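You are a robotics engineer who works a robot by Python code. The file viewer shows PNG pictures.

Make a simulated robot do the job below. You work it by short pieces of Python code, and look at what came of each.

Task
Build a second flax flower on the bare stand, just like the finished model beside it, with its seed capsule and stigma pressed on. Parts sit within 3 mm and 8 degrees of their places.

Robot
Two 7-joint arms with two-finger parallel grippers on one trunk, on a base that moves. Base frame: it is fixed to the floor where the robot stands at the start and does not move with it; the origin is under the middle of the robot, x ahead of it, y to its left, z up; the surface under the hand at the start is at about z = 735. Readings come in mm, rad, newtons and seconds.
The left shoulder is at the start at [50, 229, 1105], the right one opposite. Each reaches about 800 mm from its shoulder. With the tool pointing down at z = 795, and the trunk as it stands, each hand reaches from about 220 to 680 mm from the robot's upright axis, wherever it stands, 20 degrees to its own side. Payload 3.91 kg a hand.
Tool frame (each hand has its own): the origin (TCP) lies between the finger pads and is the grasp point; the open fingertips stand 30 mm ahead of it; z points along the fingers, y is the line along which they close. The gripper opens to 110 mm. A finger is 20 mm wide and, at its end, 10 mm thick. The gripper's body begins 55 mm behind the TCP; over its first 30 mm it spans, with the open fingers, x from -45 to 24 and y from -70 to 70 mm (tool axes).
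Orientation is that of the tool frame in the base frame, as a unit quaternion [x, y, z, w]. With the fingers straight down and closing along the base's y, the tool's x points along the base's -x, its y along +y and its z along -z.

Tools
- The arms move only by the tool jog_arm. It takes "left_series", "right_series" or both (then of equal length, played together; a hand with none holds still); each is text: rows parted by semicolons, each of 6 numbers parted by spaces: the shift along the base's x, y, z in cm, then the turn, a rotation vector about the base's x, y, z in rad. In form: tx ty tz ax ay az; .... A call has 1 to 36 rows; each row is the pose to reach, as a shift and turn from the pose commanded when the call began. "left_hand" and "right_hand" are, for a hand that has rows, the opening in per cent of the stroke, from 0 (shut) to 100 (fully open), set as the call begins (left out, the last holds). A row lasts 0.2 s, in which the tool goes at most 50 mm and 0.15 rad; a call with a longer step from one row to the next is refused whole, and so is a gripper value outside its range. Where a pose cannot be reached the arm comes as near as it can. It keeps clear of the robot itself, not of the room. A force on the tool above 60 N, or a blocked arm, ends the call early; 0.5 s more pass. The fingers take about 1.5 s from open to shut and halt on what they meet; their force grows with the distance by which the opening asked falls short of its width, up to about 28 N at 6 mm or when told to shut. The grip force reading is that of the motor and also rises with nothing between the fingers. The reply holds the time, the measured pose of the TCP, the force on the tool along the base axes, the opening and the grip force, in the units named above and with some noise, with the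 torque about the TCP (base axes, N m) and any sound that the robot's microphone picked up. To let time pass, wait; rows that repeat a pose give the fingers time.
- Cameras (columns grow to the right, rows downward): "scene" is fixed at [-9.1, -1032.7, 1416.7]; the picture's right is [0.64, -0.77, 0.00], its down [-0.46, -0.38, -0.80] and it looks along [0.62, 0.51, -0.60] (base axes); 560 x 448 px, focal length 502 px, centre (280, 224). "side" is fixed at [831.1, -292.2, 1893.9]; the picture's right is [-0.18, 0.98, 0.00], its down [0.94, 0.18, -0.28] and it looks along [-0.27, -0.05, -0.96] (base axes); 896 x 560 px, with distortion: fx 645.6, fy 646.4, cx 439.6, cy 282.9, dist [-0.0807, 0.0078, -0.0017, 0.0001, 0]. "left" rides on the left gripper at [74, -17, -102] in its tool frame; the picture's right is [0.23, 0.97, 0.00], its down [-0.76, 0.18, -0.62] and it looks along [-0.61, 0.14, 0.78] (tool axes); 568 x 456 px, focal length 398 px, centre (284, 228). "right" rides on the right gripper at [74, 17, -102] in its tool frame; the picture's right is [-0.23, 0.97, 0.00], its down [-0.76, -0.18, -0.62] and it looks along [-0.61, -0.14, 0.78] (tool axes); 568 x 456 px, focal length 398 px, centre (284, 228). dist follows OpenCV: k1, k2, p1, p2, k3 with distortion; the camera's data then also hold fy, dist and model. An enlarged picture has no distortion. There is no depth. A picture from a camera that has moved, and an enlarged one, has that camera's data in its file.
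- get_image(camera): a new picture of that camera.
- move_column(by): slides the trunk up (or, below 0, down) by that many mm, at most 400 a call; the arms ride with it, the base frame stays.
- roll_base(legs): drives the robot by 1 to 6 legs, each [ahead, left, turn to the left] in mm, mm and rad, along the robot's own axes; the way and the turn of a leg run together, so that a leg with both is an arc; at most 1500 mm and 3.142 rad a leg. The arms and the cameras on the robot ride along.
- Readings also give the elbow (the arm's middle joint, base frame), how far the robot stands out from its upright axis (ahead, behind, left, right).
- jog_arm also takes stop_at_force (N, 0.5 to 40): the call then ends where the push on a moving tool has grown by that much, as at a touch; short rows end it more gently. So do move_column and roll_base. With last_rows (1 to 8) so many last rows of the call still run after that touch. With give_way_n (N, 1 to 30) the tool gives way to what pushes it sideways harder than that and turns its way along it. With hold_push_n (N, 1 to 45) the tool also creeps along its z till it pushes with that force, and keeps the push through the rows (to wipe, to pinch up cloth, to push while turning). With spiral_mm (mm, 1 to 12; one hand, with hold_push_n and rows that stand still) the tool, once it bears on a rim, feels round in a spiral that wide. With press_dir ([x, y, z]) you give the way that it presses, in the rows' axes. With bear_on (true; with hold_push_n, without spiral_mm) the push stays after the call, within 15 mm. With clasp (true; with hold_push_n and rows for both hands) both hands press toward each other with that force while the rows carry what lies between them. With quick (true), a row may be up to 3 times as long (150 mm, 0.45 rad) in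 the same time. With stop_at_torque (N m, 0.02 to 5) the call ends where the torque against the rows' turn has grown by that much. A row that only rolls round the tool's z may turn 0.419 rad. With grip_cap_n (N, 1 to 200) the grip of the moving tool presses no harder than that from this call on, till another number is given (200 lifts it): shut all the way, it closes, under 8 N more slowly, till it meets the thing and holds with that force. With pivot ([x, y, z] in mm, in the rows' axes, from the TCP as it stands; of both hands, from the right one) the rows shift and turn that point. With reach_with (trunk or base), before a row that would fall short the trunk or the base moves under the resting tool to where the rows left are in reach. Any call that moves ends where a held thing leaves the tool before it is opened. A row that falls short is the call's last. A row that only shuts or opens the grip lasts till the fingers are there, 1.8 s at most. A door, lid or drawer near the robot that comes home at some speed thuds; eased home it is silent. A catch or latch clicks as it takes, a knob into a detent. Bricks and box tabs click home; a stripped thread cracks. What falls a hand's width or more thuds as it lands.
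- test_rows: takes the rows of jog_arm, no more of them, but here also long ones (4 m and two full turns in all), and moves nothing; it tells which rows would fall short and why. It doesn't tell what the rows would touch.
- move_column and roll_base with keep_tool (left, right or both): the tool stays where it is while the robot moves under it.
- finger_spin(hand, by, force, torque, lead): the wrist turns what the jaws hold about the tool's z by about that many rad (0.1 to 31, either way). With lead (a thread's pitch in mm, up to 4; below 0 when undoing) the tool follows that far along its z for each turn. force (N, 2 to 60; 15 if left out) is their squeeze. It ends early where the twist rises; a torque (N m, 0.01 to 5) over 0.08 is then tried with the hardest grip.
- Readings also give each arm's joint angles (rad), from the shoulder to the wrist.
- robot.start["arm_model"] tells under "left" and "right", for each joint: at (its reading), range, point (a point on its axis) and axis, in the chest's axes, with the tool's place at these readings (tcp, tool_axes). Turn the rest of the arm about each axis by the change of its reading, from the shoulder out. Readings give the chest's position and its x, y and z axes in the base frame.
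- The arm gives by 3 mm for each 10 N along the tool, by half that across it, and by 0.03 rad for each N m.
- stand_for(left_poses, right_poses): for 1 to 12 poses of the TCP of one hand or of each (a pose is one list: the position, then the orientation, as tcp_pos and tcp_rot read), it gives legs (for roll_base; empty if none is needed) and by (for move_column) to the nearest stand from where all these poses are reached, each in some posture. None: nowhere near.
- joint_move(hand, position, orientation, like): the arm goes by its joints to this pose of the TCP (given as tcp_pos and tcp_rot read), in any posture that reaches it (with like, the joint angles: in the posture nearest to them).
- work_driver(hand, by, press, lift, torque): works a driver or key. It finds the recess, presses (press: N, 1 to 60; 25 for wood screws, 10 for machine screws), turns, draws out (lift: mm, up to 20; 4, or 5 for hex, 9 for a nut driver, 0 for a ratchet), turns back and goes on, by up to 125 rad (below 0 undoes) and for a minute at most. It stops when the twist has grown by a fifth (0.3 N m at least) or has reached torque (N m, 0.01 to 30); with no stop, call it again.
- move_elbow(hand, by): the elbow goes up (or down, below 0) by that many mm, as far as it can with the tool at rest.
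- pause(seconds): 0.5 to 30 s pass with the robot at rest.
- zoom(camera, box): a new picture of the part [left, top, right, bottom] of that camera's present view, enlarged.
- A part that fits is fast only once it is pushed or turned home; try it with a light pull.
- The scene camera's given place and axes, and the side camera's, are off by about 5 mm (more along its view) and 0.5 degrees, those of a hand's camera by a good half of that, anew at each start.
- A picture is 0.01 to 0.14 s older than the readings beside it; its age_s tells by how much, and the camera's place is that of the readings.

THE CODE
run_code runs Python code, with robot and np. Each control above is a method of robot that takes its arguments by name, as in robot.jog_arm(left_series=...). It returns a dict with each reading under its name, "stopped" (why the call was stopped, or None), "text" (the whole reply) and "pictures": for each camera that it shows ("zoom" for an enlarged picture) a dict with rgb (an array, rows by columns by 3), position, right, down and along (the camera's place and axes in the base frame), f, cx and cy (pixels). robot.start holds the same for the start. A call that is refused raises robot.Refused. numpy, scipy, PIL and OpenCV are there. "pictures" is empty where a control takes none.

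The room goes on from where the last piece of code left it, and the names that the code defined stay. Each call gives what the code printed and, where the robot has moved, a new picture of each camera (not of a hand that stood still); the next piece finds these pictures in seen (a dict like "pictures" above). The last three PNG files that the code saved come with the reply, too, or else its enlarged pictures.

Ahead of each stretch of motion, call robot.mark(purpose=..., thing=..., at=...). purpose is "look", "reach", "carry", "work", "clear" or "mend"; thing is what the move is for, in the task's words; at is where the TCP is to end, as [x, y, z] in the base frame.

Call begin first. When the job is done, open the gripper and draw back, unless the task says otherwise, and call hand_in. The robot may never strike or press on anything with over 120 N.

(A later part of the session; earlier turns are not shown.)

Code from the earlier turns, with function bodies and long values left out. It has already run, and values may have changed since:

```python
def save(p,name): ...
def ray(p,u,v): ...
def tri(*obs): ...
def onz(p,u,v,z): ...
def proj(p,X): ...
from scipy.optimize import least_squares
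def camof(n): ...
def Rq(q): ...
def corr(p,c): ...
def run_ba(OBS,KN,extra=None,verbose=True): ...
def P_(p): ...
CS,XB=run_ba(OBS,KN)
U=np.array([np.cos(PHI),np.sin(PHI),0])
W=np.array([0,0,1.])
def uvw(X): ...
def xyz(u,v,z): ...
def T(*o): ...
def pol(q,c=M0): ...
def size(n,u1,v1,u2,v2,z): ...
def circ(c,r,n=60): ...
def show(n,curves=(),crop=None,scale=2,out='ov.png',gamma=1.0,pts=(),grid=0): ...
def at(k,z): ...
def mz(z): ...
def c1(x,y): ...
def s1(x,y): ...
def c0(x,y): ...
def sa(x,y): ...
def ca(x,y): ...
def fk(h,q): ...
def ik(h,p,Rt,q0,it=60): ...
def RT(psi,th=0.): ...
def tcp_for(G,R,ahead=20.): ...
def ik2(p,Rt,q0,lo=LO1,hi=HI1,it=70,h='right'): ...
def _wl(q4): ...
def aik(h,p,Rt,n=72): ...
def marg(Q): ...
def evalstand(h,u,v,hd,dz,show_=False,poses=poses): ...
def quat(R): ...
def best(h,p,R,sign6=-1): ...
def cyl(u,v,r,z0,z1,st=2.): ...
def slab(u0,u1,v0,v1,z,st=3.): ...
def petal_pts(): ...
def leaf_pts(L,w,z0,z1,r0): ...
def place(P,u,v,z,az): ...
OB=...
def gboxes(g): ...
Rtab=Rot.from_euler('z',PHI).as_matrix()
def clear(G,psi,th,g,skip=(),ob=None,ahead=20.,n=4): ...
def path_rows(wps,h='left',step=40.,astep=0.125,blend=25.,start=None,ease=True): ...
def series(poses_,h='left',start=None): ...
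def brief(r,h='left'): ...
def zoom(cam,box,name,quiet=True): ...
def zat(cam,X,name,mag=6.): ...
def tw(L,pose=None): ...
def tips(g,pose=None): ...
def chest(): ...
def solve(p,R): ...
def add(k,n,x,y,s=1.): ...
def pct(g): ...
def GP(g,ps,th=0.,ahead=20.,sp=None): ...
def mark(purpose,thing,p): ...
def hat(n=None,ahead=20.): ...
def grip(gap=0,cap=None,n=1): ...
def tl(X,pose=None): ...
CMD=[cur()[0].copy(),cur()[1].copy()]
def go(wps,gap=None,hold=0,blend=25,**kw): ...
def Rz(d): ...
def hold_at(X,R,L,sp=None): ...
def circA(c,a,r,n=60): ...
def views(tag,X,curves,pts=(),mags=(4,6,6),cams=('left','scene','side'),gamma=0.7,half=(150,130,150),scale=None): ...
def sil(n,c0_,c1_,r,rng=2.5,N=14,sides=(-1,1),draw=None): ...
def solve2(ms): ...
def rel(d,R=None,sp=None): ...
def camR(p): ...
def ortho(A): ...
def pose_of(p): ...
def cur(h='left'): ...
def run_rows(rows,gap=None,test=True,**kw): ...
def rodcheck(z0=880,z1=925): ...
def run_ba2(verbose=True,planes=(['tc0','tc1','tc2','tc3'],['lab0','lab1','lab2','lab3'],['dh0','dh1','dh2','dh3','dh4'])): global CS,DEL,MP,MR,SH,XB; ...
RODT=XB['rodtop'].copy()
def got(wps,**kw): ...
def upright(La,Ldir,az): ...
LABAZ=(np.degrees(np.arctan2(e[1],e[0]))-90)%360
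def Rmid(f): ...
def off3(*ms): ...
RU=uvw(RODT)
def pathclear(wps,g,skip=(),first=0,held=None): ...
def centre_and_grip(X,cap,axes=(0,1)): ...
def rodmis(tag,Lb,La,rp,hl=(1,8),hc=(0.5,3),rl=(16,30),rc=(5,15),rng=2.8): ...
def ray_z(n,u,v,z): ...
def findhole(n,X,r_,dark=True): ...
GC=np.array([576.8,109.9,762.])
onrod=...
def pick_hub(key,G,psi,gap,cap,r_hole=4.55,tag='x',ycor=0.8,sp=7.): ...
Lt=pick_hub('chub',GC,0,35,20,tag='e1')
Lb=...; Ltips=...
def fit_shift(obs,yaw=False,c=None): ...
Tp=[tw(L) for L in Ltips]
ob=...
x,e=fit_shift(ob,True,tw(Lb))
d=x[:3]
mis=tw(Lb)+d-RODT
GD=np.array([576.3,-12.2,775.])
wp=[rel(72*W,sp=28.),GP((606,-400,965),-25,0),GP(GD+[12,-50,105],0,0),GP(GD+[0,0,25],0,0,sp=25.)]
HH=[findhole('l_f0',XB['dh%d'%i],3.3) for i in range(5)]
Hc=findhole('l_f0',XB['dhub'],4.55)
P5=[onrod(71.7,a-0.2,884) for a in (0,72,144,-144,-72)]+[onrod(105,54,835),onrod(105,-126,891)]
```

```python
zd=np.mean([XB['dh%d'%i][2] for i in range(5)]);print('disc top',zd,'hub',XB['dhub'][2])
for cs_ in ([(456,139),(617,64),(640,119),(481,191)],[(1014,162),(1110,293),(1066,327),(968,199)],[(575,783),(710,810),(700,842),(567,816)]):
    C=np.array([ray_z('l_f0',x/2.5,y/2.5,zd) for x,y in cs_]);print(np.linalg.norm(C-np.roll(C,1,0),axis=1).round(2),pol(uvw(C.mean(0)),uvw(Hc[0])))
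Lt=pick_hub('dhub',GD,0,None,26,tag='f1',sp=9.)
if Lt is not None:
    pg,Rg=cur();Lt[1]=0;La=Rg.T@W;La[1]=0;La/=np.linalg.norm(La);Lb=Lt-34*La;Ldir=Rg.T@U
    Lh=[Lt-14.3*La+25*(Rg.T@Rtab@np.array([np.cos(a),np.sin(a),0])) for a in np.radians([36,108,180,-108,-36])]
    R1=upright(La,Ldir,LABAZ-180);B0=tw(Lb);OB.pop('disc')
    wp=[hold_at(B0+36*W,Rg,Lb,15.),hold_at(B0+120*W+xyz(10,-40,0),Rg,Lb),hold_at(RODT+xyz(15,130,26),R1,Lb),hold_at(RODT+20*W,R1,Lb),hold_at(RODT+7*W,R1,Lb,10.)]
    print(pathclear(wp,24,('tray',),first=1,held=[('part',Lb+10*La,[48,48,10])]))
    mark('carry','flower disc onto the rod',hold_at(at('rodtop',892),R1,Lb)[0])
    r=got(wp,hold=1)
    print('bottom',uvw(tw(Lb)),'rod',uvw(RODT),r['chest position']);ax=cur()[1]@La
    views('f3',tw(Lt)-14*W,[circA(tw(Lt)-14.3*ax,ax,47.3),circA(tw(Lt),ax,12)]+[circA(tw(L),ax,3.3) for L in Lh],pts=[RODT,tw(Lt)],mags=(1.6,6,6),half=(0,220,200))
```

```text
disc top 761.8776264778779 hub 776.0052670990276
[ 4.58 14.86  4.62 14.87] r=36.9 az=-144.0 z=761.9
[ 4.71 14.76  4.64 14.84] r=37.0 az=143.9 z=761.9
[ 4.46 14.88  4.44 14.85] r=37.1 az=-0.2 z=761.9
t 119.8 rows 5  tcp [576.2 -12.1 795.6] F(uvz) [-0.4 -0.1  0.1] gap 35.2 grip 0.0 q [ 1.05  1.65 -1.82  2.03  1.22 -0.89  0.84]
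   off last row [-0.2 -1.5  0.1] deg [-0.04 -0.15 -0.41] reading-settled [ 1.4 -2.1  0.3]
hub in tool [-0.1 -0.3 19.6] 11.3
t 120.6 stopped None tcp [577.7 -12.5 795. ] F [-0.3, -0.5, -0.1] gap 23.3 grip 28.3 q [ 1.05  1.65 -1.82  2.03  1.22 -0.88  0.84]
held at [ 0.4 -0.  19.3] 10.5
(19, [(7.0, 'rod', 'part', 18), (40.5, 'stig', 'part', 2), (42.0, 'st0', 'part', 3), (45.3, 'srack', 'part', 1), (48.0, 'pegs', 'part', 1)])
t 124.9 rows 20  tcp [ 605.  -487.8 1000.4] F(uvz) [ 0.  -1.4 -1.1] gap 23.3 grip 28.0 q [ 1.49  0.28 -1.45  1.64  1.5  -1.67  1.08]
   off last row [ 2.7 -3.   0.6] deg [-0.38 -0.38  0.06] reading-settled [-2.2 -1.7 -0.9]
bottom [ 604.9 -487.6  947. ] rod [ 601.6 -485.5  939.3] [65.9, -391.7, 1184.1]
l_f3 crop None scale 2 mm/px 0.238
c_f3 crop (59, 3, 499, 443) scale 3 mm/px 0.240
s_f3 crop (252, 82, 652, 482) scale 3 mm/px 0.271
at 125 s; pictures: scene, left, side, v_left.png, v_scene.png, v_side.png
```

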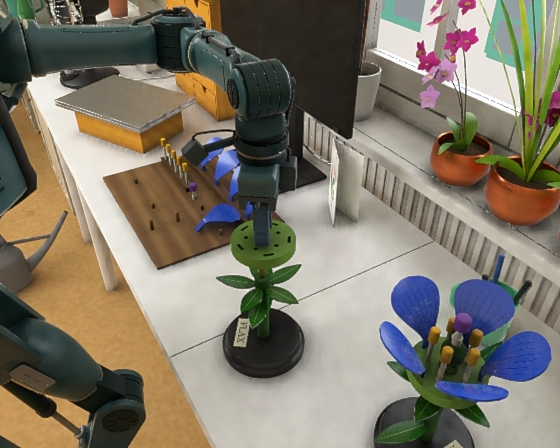

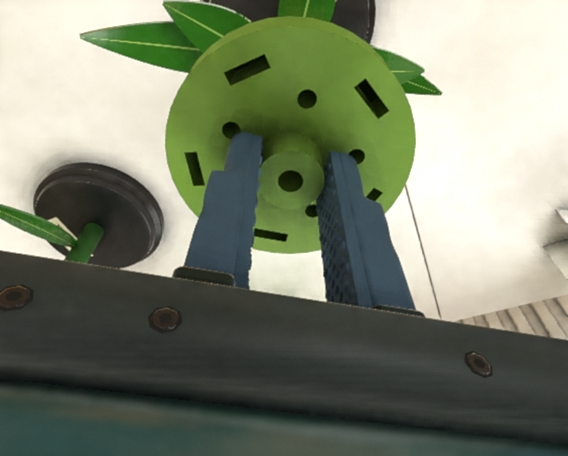

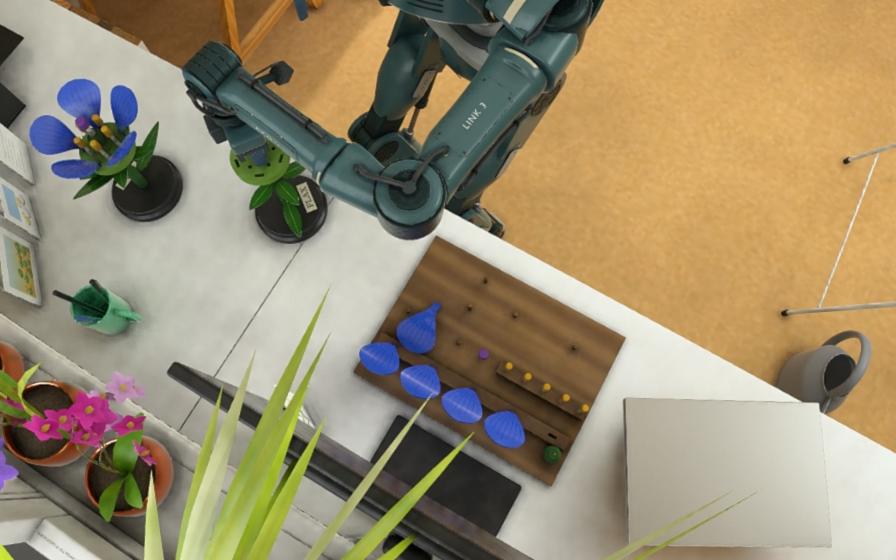

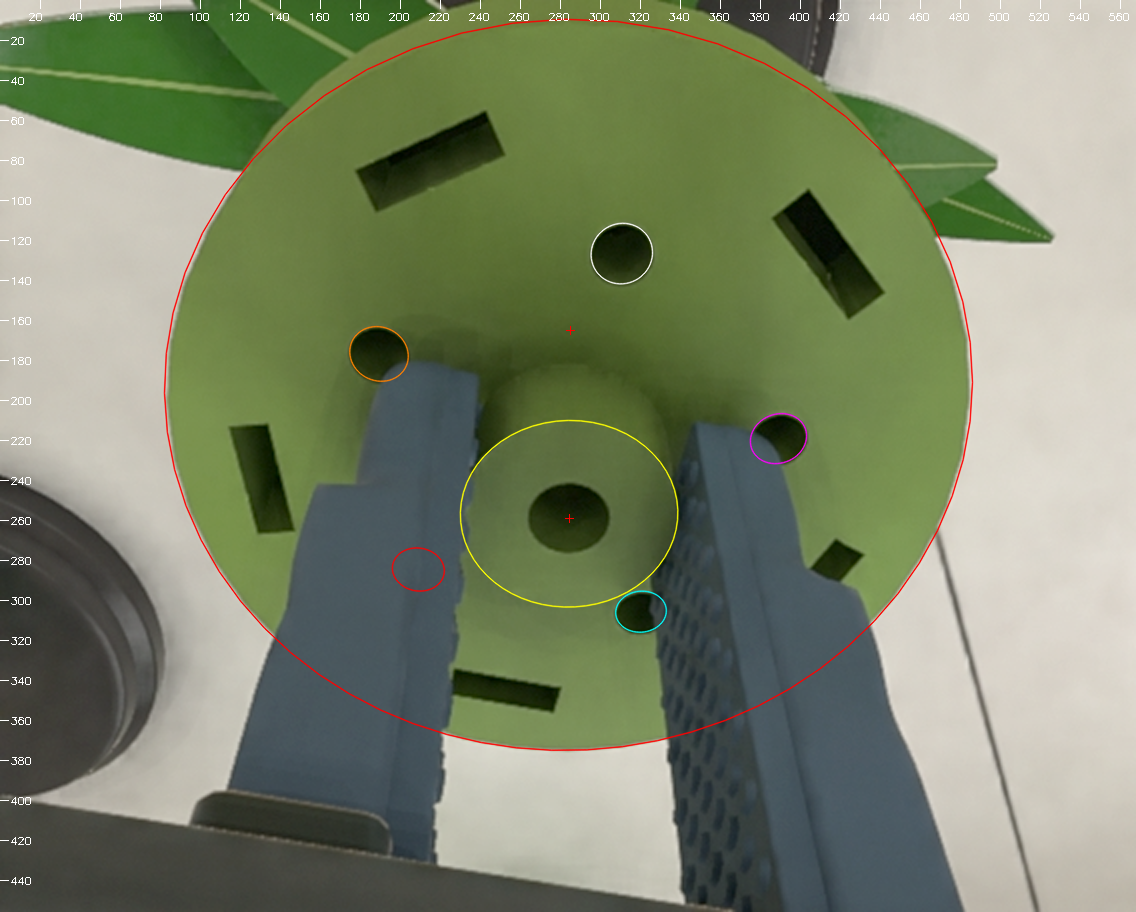

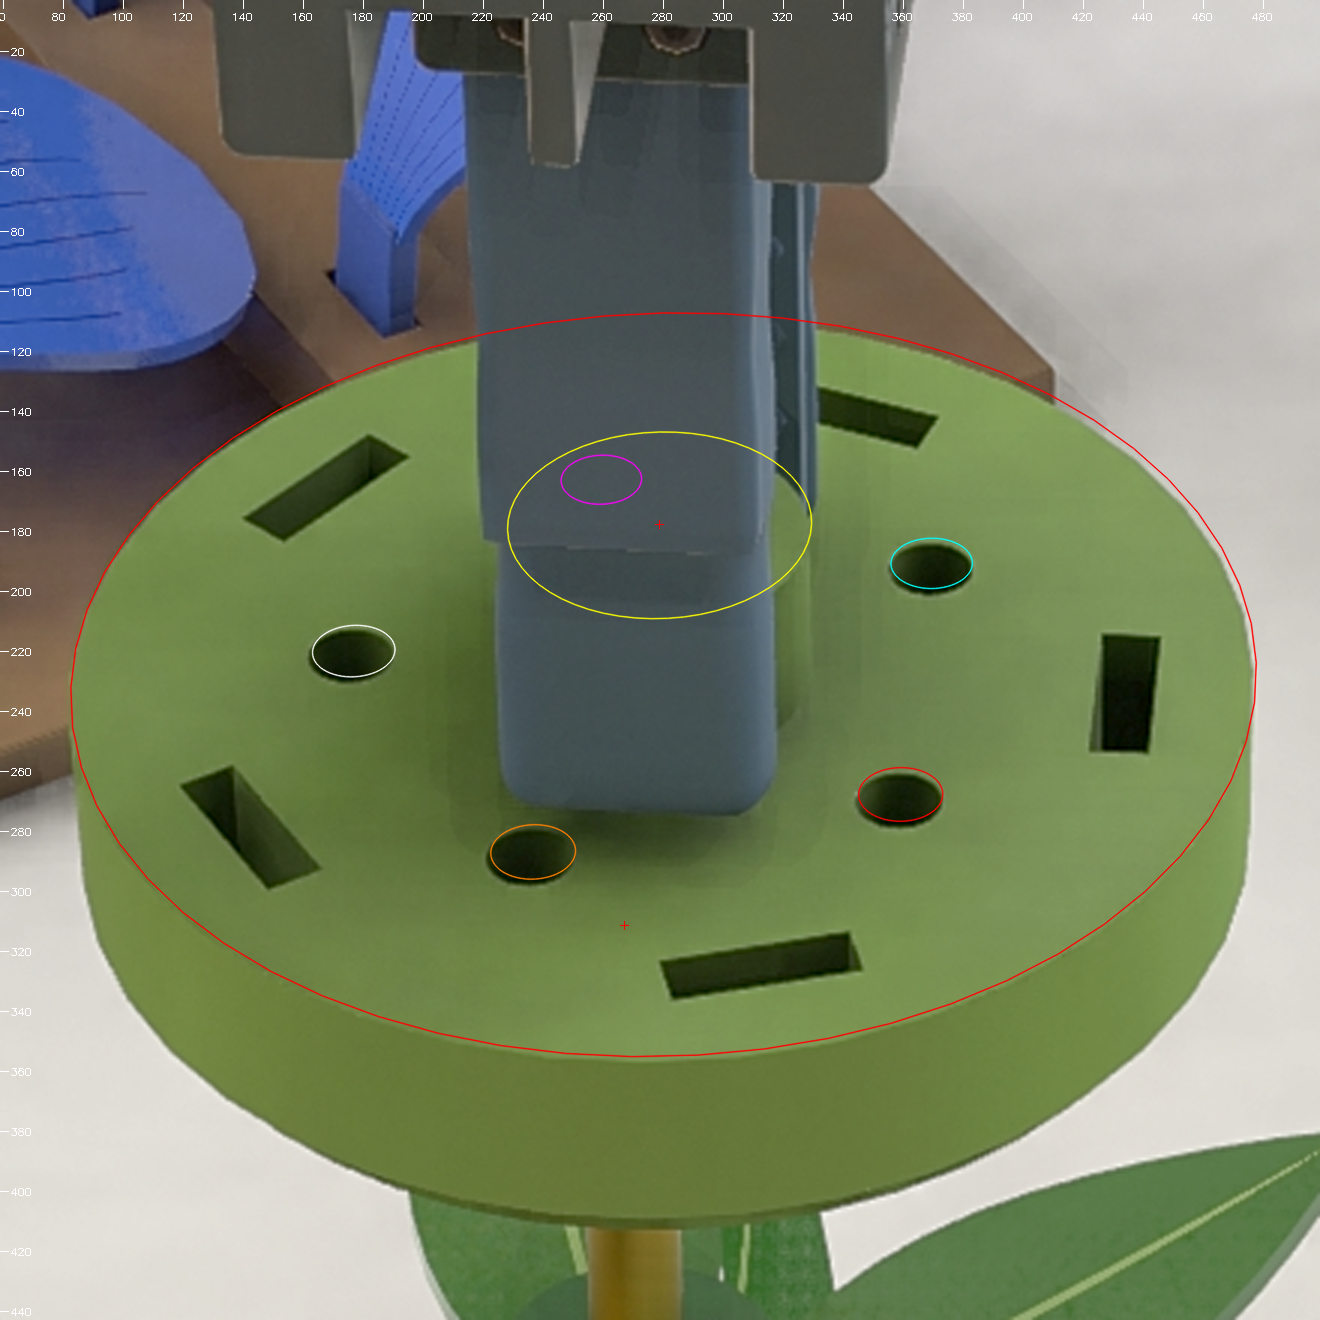

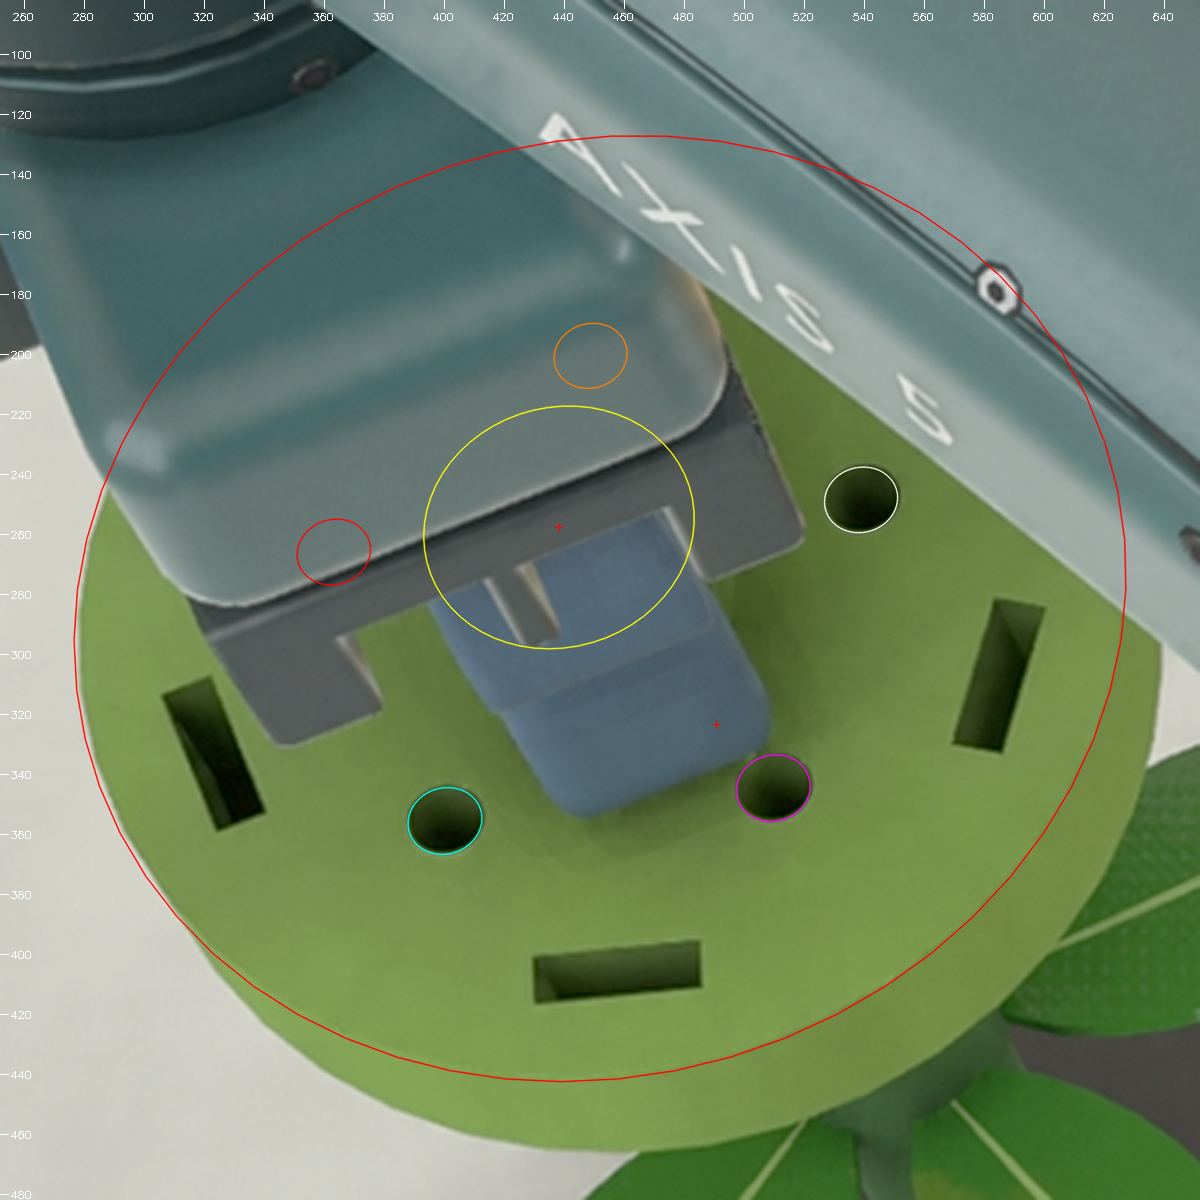

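```python
def disc_now(tag):
    X=tw(Lt)-14*W;zat('scene',X,'c_'+tag,6);zat('side',X,'s_'+tag,6);ob=[]
    for n,idx in (('c_'+tag,(0,2,3,4)),('s_'+tag,(0,1,2))):
        for i in idx:
            H,s=findhole(n,tw(Lh[i]),3.3)
            if s>8: ob.append((n,tw(Lh[i]),*proj(n,H)))
    x,e=fit_shift(ob,True,tw(Lb));mis=tw(Lb)+x[:3]-RODT
    print(len(ob),'shift',uvw(x[:3]),'turn',x[3].round(2),'res',np.abs(e).max(),'mis',uvw(mis),'hole az',pol(uvw(tw(Lh[0])),uvw(tw(Lt))));return x[:3],mis
d,mis=disc_now('f4')
cor=-np.r_[mis[:2],0]
r=go([rel(cor-4*W,sp=2.5)],blend=10,hold=1)
d,mis=disc_now('f5')
if np.hypot(*mis[:2])<2.2:
    cor=-np.r_[mis[:2],0]*0.7;zb=tw(Lb)[2]+d[2]
    r=go([rel(cor-1.5*W,sp=1.5),rel(cor-10*W,sp=2.),rel(cor+(897-zb)*W,sp=7.),rel(cor+(889-zb)*W,sp=1.2)],blend=10,hold=1,stop_at_force=5)
    print('bottom',uvw(tw(Lb)+d));d,mis=disc_now('f6')
```

```text
7 shift [-0.3 -0.1 -0.4] turn -0.12 res 0.13 mis [ 2.9 -2.3  7.3] hole az r=25.0 az=0.0 z=966.9
t 125.8 rows 4  tcp [ 601.1 -484.6  996.2] F(uvz) [-0.1 -0.3 -1.6] gap 23.3 grip 27.5 q [ 1.48  0.29 -1.46  1.66  1.49 -1.67  1.08]
   off last row [ 1.6 -2.1  0.4] deg [-0.31 -0.37  0.05] reading-settled [-1.1 -1.2  0.5]
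7 shift [ 0.8 -0.4 -0.1] turn -0.12 res 0.13 mis [0.1 0.7 3.5] hole az r=25.1 az=0.0 z=962.7
t 130.4 rows 19 STOP: stopped in row 19 (left hand): the force on the tool changed by as much as was asked; the commanded pose now lies on the row's line, as far along as the tool got tcp [ 601.  -484.7  944.2] F(uvz) [0.4 0.1 0.7] gap 23.3 grip 28.3 q [ 1.4   0.29 -1.53  1.64  1.42 -1.58  1.07]
   off last row [ 1.6 -1.7  2.3] deg [-0.06  0.02 -0.05] reading-settled [-1.3 -0.8  1.9]
bottom [ 601.3 -484.8  890.8]
7 shift [ 0.7 -0.8  0.9] turn -0.01 res 0.14 mis [ -0.4   0.4 -47.6] hole az r=25.0 az=0.2 z=910.6
at 130 s; pictures: scene, left, side, 338_zoom.png, 343_zoom.png, 345_zoom.png
```

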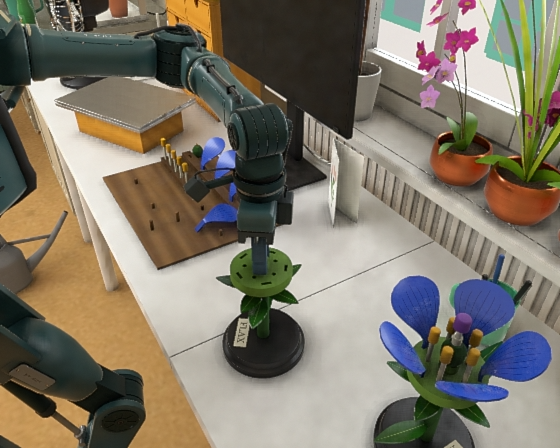

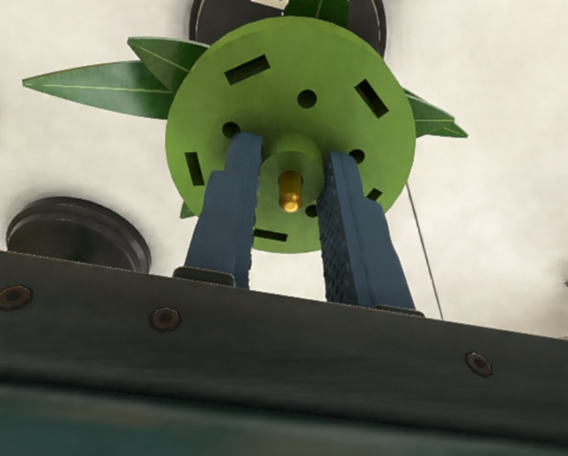

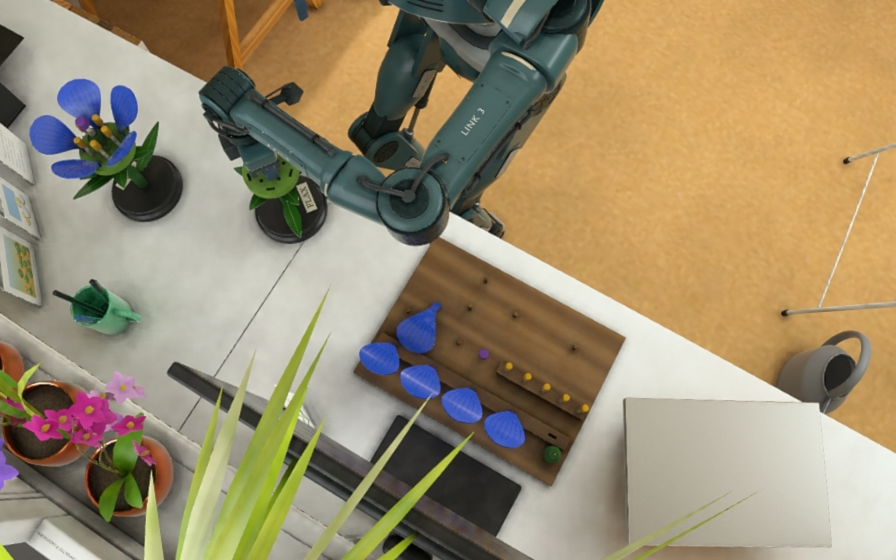

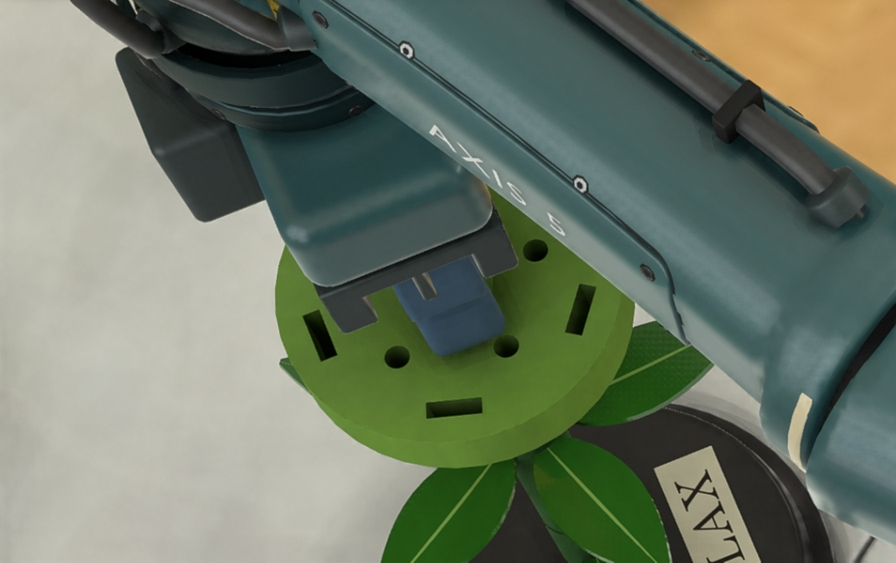

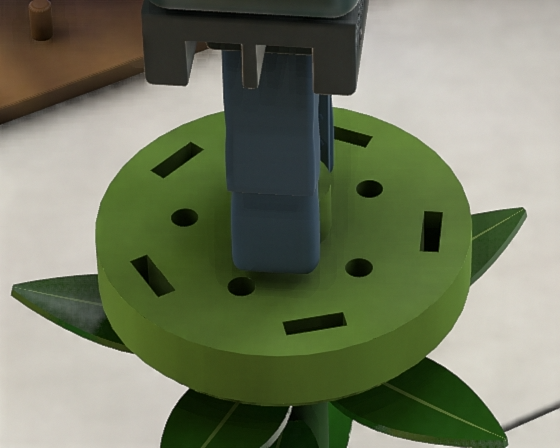

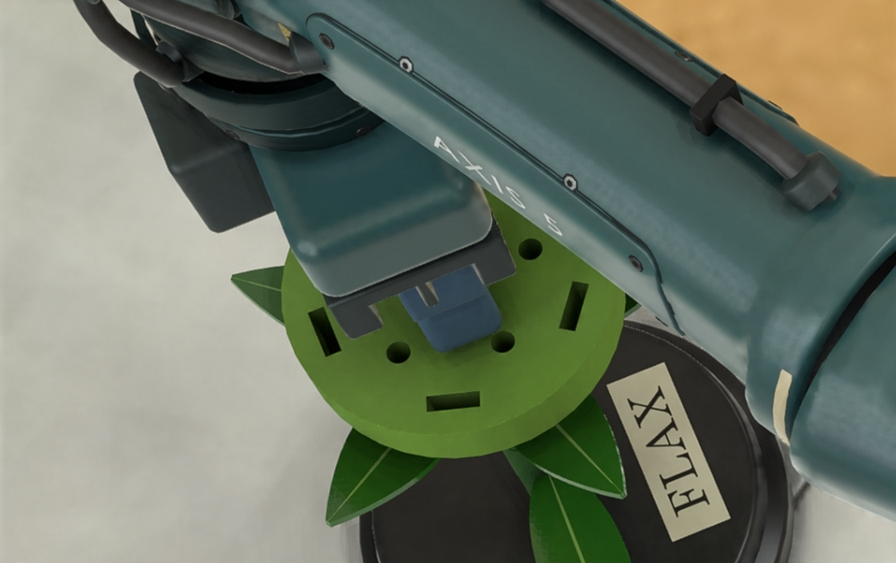

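```python
OB['fdisc']=np.r_[cyl(RU[0],RU[1],47.4,892,911.5),cyl(RU[0],RU[1],12,911,926)]
OB['book']=np.array([[u_,211+max(0,(u_-634))*0.55+k,828] for u_ in range(634,860,10) for k in (0,20,40,80)],float)
GK=np.array([765.3,158.4,759.])
wp=[rel(42*W,sp=22.),GP((615,-400,968),-25,0),GP(GK+[-20,-60,115],0,0),GP(GK+[0,0,42],0,0,sp=25.)]
print(pathclear(wp,42,('tray',)),clear(GK,0,0,42,('cap',)))
mark('clear','flower disc',CMD[0]+42*W)
r=grip(42)
mark('reach','seed capsule',GP(GK,0,0)[0])
r=got(wp,hold=1)
if r:
    K=XB['cappin'].copy()
    def capcurves(top,ax=W): return [circA(top-h*ax,ax,rr) for h,rr in ((1,2),(7.5,8),(18,15),(30,15))]
    views('g0',K-15*W,capcurves(K)+tips(43.6),pts=[K],mags=(3,6),cams=('left','scene'),half=(0,110))
    zat('side',at('rodtop',912),'s_st',6);zat('scene',at('rodtop',912),'c_st',6)
    def disc_fit(names_,az0=0.,c=None):
        c=RODT+(911.5-RODT[2])*W if c is None else c;ob=[]
        for n in names_:
            for a in range(5):
                X=c+25*(Rtab@Rz(az0+72*a)@[1,0,0]);H,s=findhole(n,X,3.3)
                if s>8.5: ob.append((n,X,*proj(n,H)))
        x,e=fit_shift(ob,True,c);print(len(ob),'disc centre',uvw(c+x[:3]),'az',round(az0+x[3],2),'res',np.abs(e).max());return c+x[:3],az0+x[3]
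    DC,DAZ=disc_fit(['s_st','c_st']);rodcheck(927,927)
```

```text
(23, [(8.3, 'fdisc', 'tip', 0), (11.3, 'P4', 'tip', 20), (16.3, 'rod', 'tip', 0), (17.6, 'cap', 'tip', 22), (31.4, 'stem', 'tip', 0)]) [(6.9, 'rack', 'tip'), (7.2, 'tray', 'tip'), (16.6, 'P4', 'body'), (40.5, 'book', 'body')]
t 130.9 stopped None tcp [ 599.7 -485.6  946. ] F [-0.4, 0.8, -1.0] gap 42.1 grip 0.0 q [ 1.4   0.29 -1.53  1.64  1.42 -1.58  1.07]
t 136.0 rows 24  tcp [766.  159.5 823. ] F(uvz) [-0.6 -0.4 -0.7] gap 42.1 grip 0.1 q [ 1.05  1.3  -1.54  0.86  1.79 -1.12 -0.16]
   off last row [ 2.3 -0.6  1.9] deg [-0.02 -0.14 -0.19] reading-settled [-1.8 -1.7  0.4]
l_g0 crop None scale 2 mm/px 0.144
c_g0 crop (169, 114, 389, 334) scale 4 mm/px 0.449
9 disc centre [ 601.3 -485.2  911.4] az 0.07 res 0.14
c_rod [0.02, 0.02]
s_rod [0.5, 0.5]
at 136 s; pictures: scene, left, side, v_left.png, v_scene.png
```

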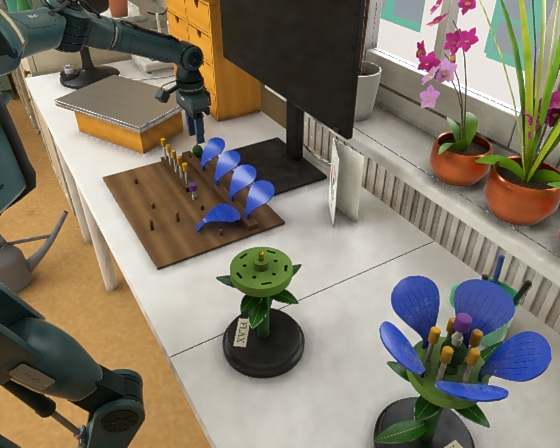

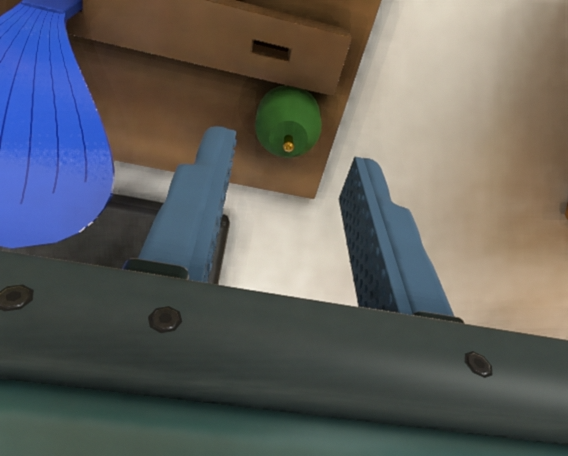

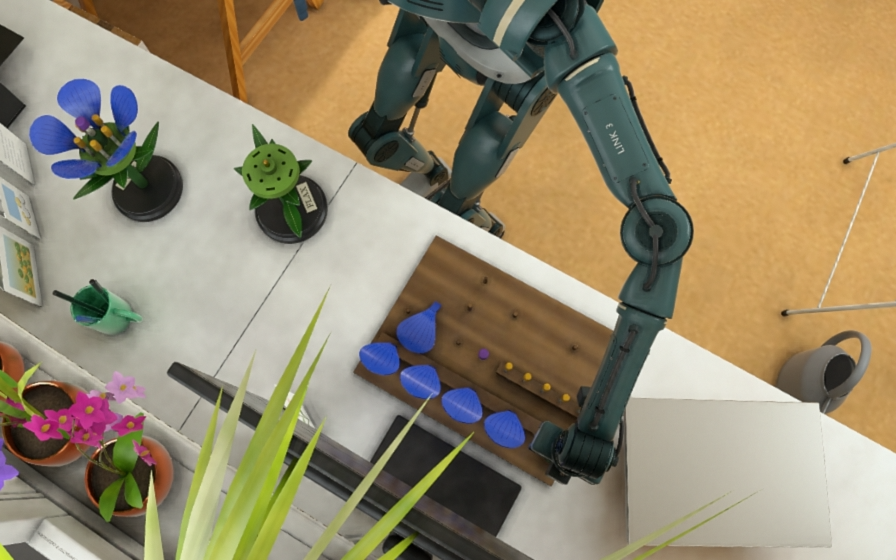

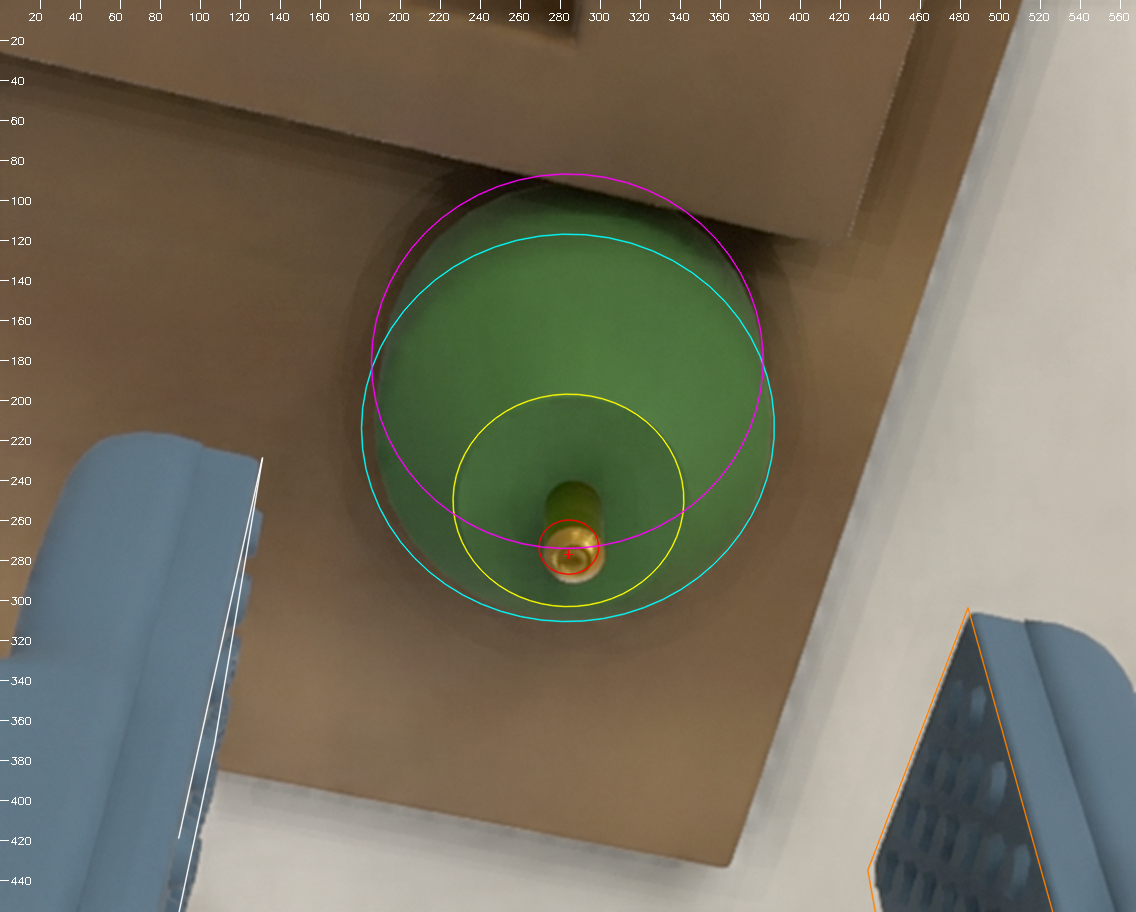

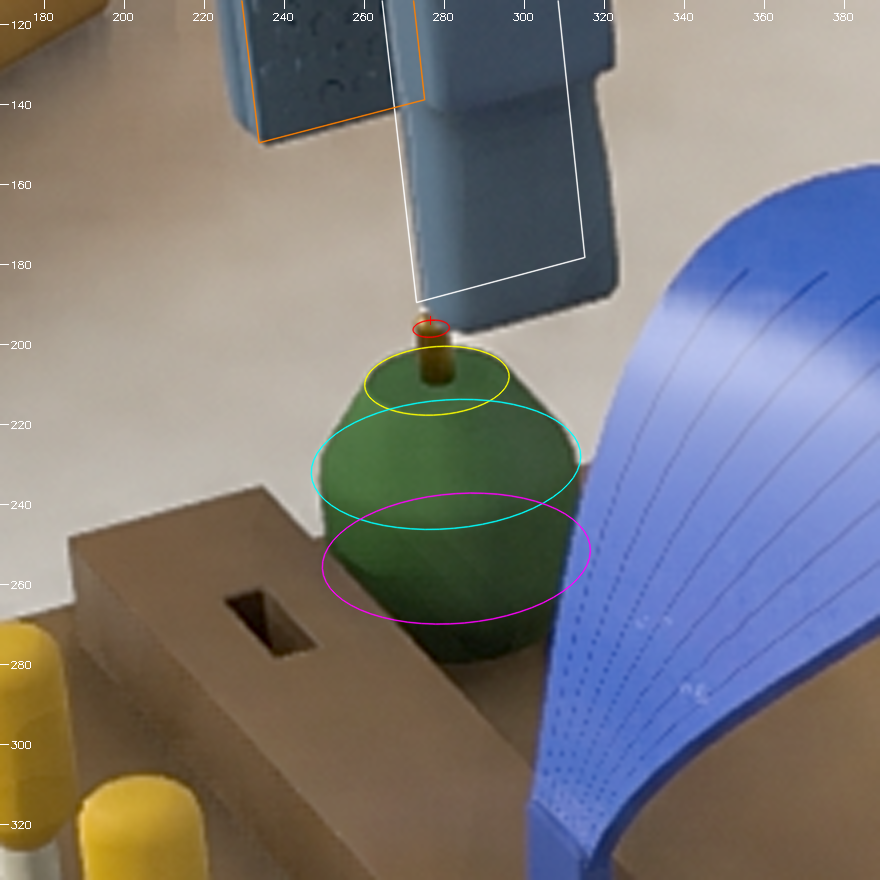

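```python
K[2]=779.6
def capcurves(top,ax=W): return [circA(top-h*ax,ax,rr) for h,rr in ((1,2),(8,7.7),(18.5,14.3),(30,14.3))]
tgt=GP(GK+[0.3,0.3,-0.5],0,0);r=got([(tgt[0],tgt[1],12.)],blend=15,hold=1,stop_at_force=6)
zat('left',K,'l_g1',3);a=sil('l_g1',K-2*W,K-6*W,2,rng=2.2);Hk=K+a[0]*a[1];print(a[1:],'pin in tool',tl(Hk).round(1))
if not r['stopped']:
    r=centre_and_grip(Hk,200,axes=(1,)) if abs(tl(Hk)[1])>0.8 else grip(0,cap=200)
    pg,Rg=cur();Lt=tl(K);Lt[1]=0;La=Rg.T@W;La[1]=0;La/=np.linalg.norm(La);Lb=Lt-37.6*La;print(Lt.round(1))
    R1=upright(La,Rg.T@U,-25);B0=tw(Lb);OB.pop('cap')
    wp=[hold_at(B0+45*W,Rg,Lb,18.),hold_at(B0+135*W+xyz(-15,-30,0),Rg,Lb),hold_at(RODT+xyz(25,110,26),R1,Lb),hold_at(RODT+20*W,R1,Lb),hold_at(RODT+7*W,R1,Lb,10.)]
    print(pathclear(wp,29,('tray',),first=1,held=[('part',Lb+15*La,[14,14,15])]))
    mark('carry','seed capsule onto the rod',hold_at(at('rodtop',926),R1,Lb)[0])
    r=got(wp,hold=1)
    print('bottom',uvw(tw(Lb)),'rod',uvw(RODT),r['chest position']);ax=cur()[1]@La
    views('g3',tw(Lb)+8*W,capcurves(tw(Lt),ax)+[circ(RODT-2.3*W,4)]+[circ(DC+25*(Rtab@Rz(72*a)@[1,0,0]),3.3) for a in range(5)],pts=[RODT,tw(Lt)],mags=(2.2,6,6),half=(0,150,150))
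```

```text
t 138.3 rows 6  tcp [763.8 157.5 777.7] F(uvz) [-0.1  0.8  0.3] gap 42.1 grip 0.1 q [ 0.94  1.2  -1.52  0.71  1.86 -1.05 -0.22]
   off last row [ 0.5 -1.8  1.1] deg [-0.02 -0.37  0.13] reading-settled [-1.2 -1.3 -0.6]
(np.float64(-1.1799999999999993), {-1: -1.2, 1: -1.16}) pin in tool [-1.8 -0.2 -1.8]
t 138.8 stopped None tcp [762.7 156.2 777.3] F [-0.2, -0.3, -0.7] gap 27.6 grip 27.8 q [ 0.94  1.2  -1.52  0.71  1.86 -1.05 -0.22]
[-1.4  0.  -1.7]
(24, [(7.0, 'rod', 'part', 23), (10.0, 'rack', 'part', 1), (20.3, 'fdisc', 'part', 23), (27.9, 'P4', 'tip', 3), (48.1, 'book', 'body', 1)])
t 143.9 rows 25  tcp [ 602.4 -486.4  981.4] F(uvz) [0.4 0.4 0. ] gap 27.5 grip 27.9 q [ 1.48  0.29 -1.48  1.66  1.48 -1.63  1.28]
   off last row [ 2.6 -3.3  0.4] deg [-0.32 -0.18  0.22] reading-settled [-0.7 -1.7  0.4]
bottom [ 603.5 -487.2  945.5] rod [ 601.6 -485.5  939.3] [65.7, -391.7, 1180.9]
l_g3 crop None scale 2 mm/px 0.170
c_g3 crop (129, 74, 429, 374) scale 3 mm/px 0.242
s_g3 crop (301, 132, 601, 432) scale 3 mm/px 0.274
at 144 s; pictures: scene, left, side, v_left.png, v_scene.png, v_side.png
```

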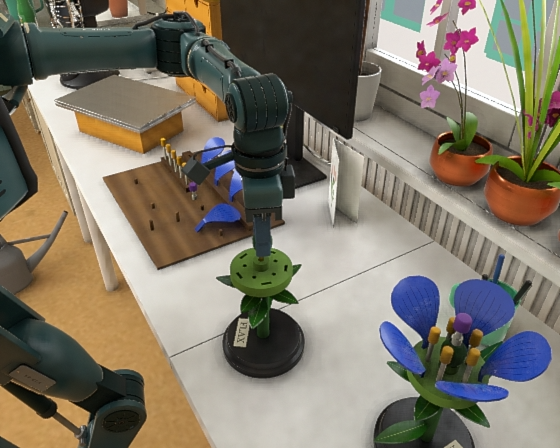

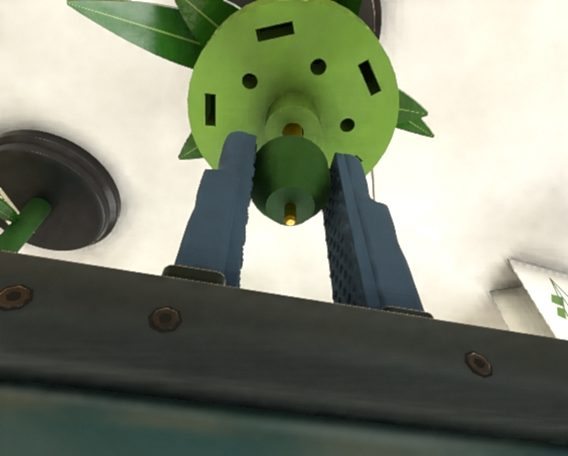

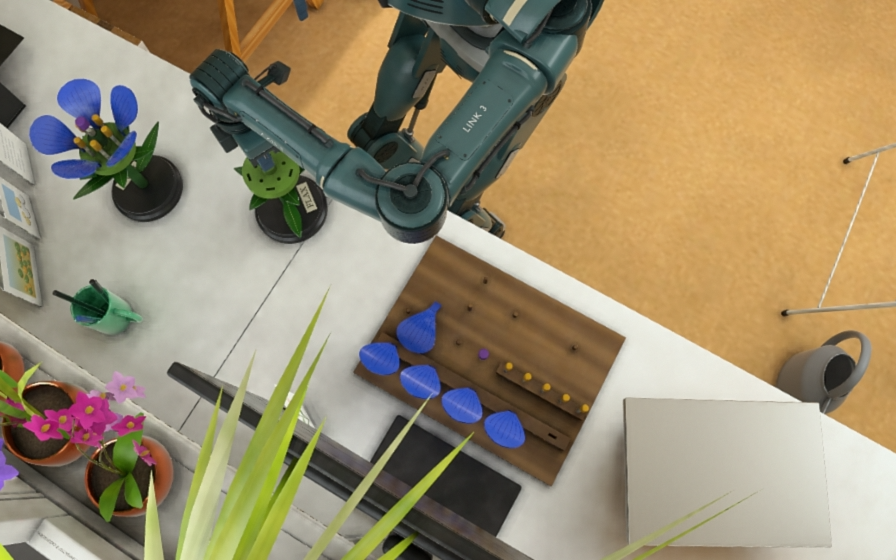

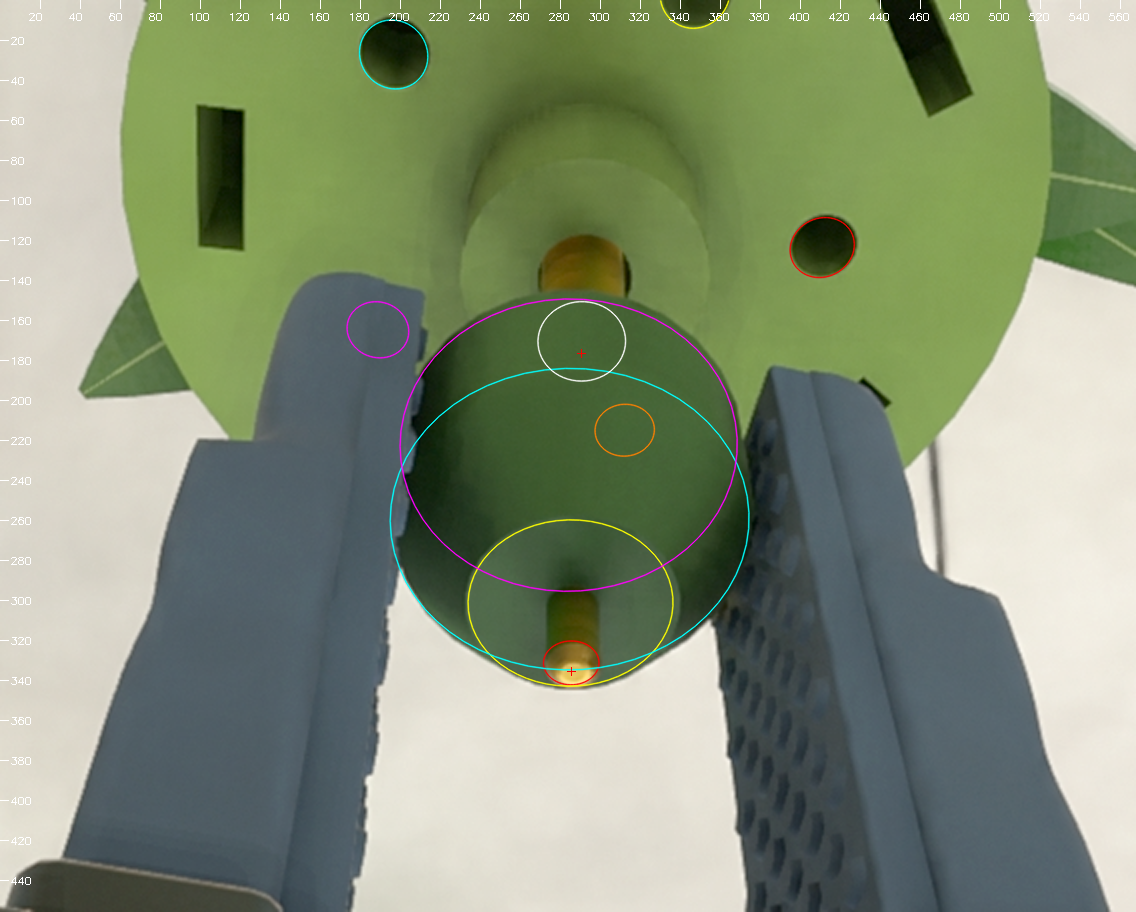

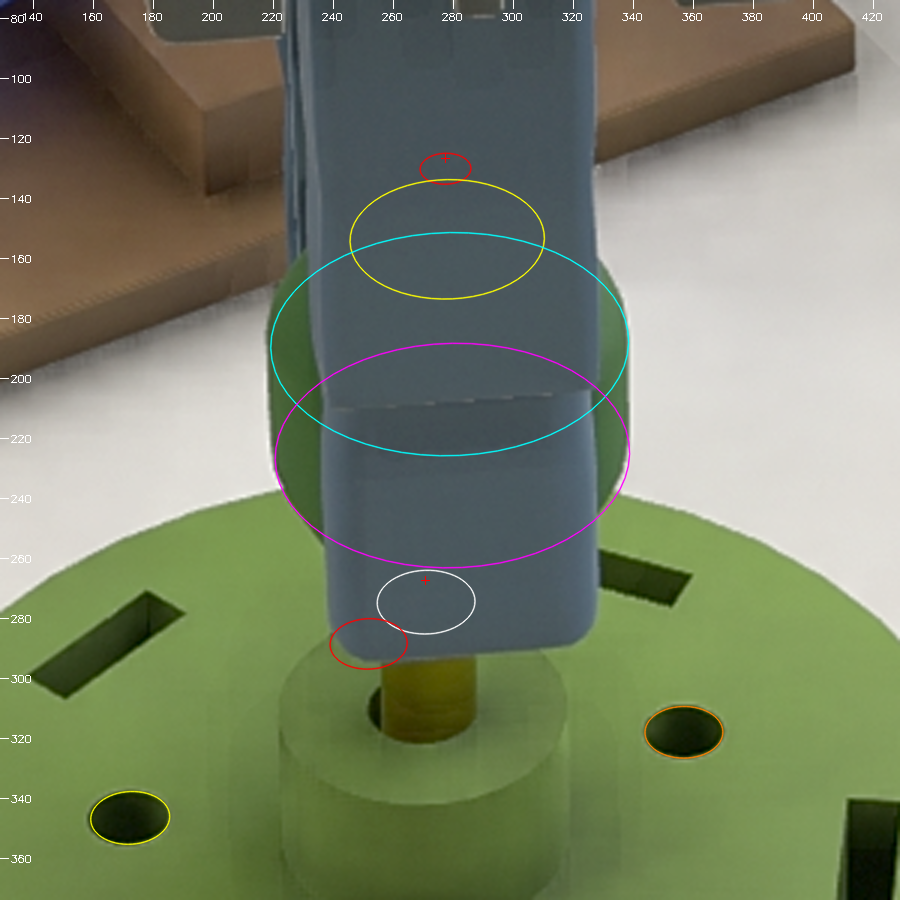

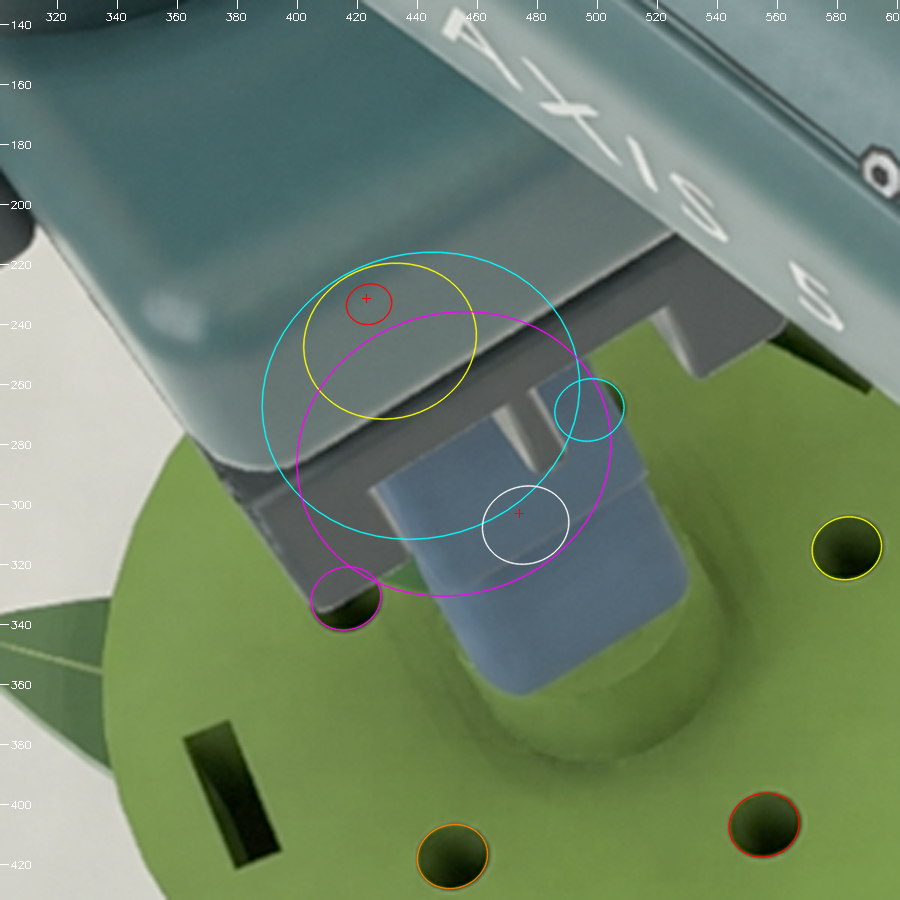

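```python
OFF={'flower':cur()[0]-CMD[0]}
def holes(DC_=None,az=None): return [(DC if DC_ is None else DC_)+25*(Rtab@Rz((DAZ if az is None else az)+72*a)@[1,0,0]) for a in range(5)]
def hand_bias(n,thr=9):
    B=[]
    for X in holes():
        u,v=proj(n,X)
        if not(20<u<548 and 20<v<436): continue
        H,s=findhole(n,X,3.3)
        if s>thr: B.append(H-X)
    B=np.array(B);print('  hand picture: holes seen - known',[uvw(b)[:2].tolist() for b in B]);return np.median(B,0)
def cap_mis(tag):
    X=tw(Lb);zat('left',X,'l_'+tag,1.8);zat('scene',X+8*W,'c_'+tag,6);ax=cur()[1]@La
    b=hand_bias('l_'+tag);a=sil('c_'+tag,tw(Lt)-20*ax,tw(Lt)-28*ax,14.4,rng=2.5)
    nl=sil('l_'+tag,tw(Lt)-2*ax,tw(Lt)-6*ax,2,rng=1)
    d,e=solve2([(a[0],a[1]),(nl[0],nl[1]-b@nl[0])]);mis=tw(Lb)+d-RODT;print('  scene',a[1:],'pin',nl[1:],'d',uvw(d),'-bias',uvw(-b),'mis',uvw(mis));return d,mis
d,mis=cap_mis('g4')
r=go([rel(-np.r_[mis[:2],0]-3.5*W,sp=2.)],blend=10,hold=1)
d,mis=cap_mis('g5')
```

```text
hand picture: holes seen - known [[-0.1, 0.2], [-0.2, 0.3], [-0.2, 0.2]]
  scene (np.float64(-0.17999999999999794), {-1: -0.26, 1: -0.1}) pin (np.float64(0.140000000000001), {-1: 0.2, 1: 0.08}) d [-0.2  0.   0. ] -bias [ 0.2 -0.2 -0. ] mis [ 1.7 -1.7  6.2]
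t 144.9 rows 4  tcp [ 599.5 -485.2  977.6] F(uvz) [ 0.4  0.1 -0.1] gap 27.5 grip 27.9 q [ 1.47  0.3  -1.49  1.67  1.48 -1.63  1.29]
   off last row [ 1.5 -3.7  0.1] deg [-0.34 -0.15  0.24] reading-settled [-1.   0.6  2. ]
  hand picture: holes seen - known [[-1.2, -0.6], [-1.0, -0.6], [-1.1, -0.5]]
  scene (np.float64(0.12000000000000233), {-1: 0.06, 1: 0.18}) pin (np.float64(0.140000000000001), {-1: 0.2, 1: 0.08}) d [0.6 0.8 0. ] -bias [ 1.   0.6 -0. ] mis [-0.4  0.4  2.3]
at 145 s; pictures: scene, side, 385_zoom.png, 390_zoom.png, 392_zoom.png
```

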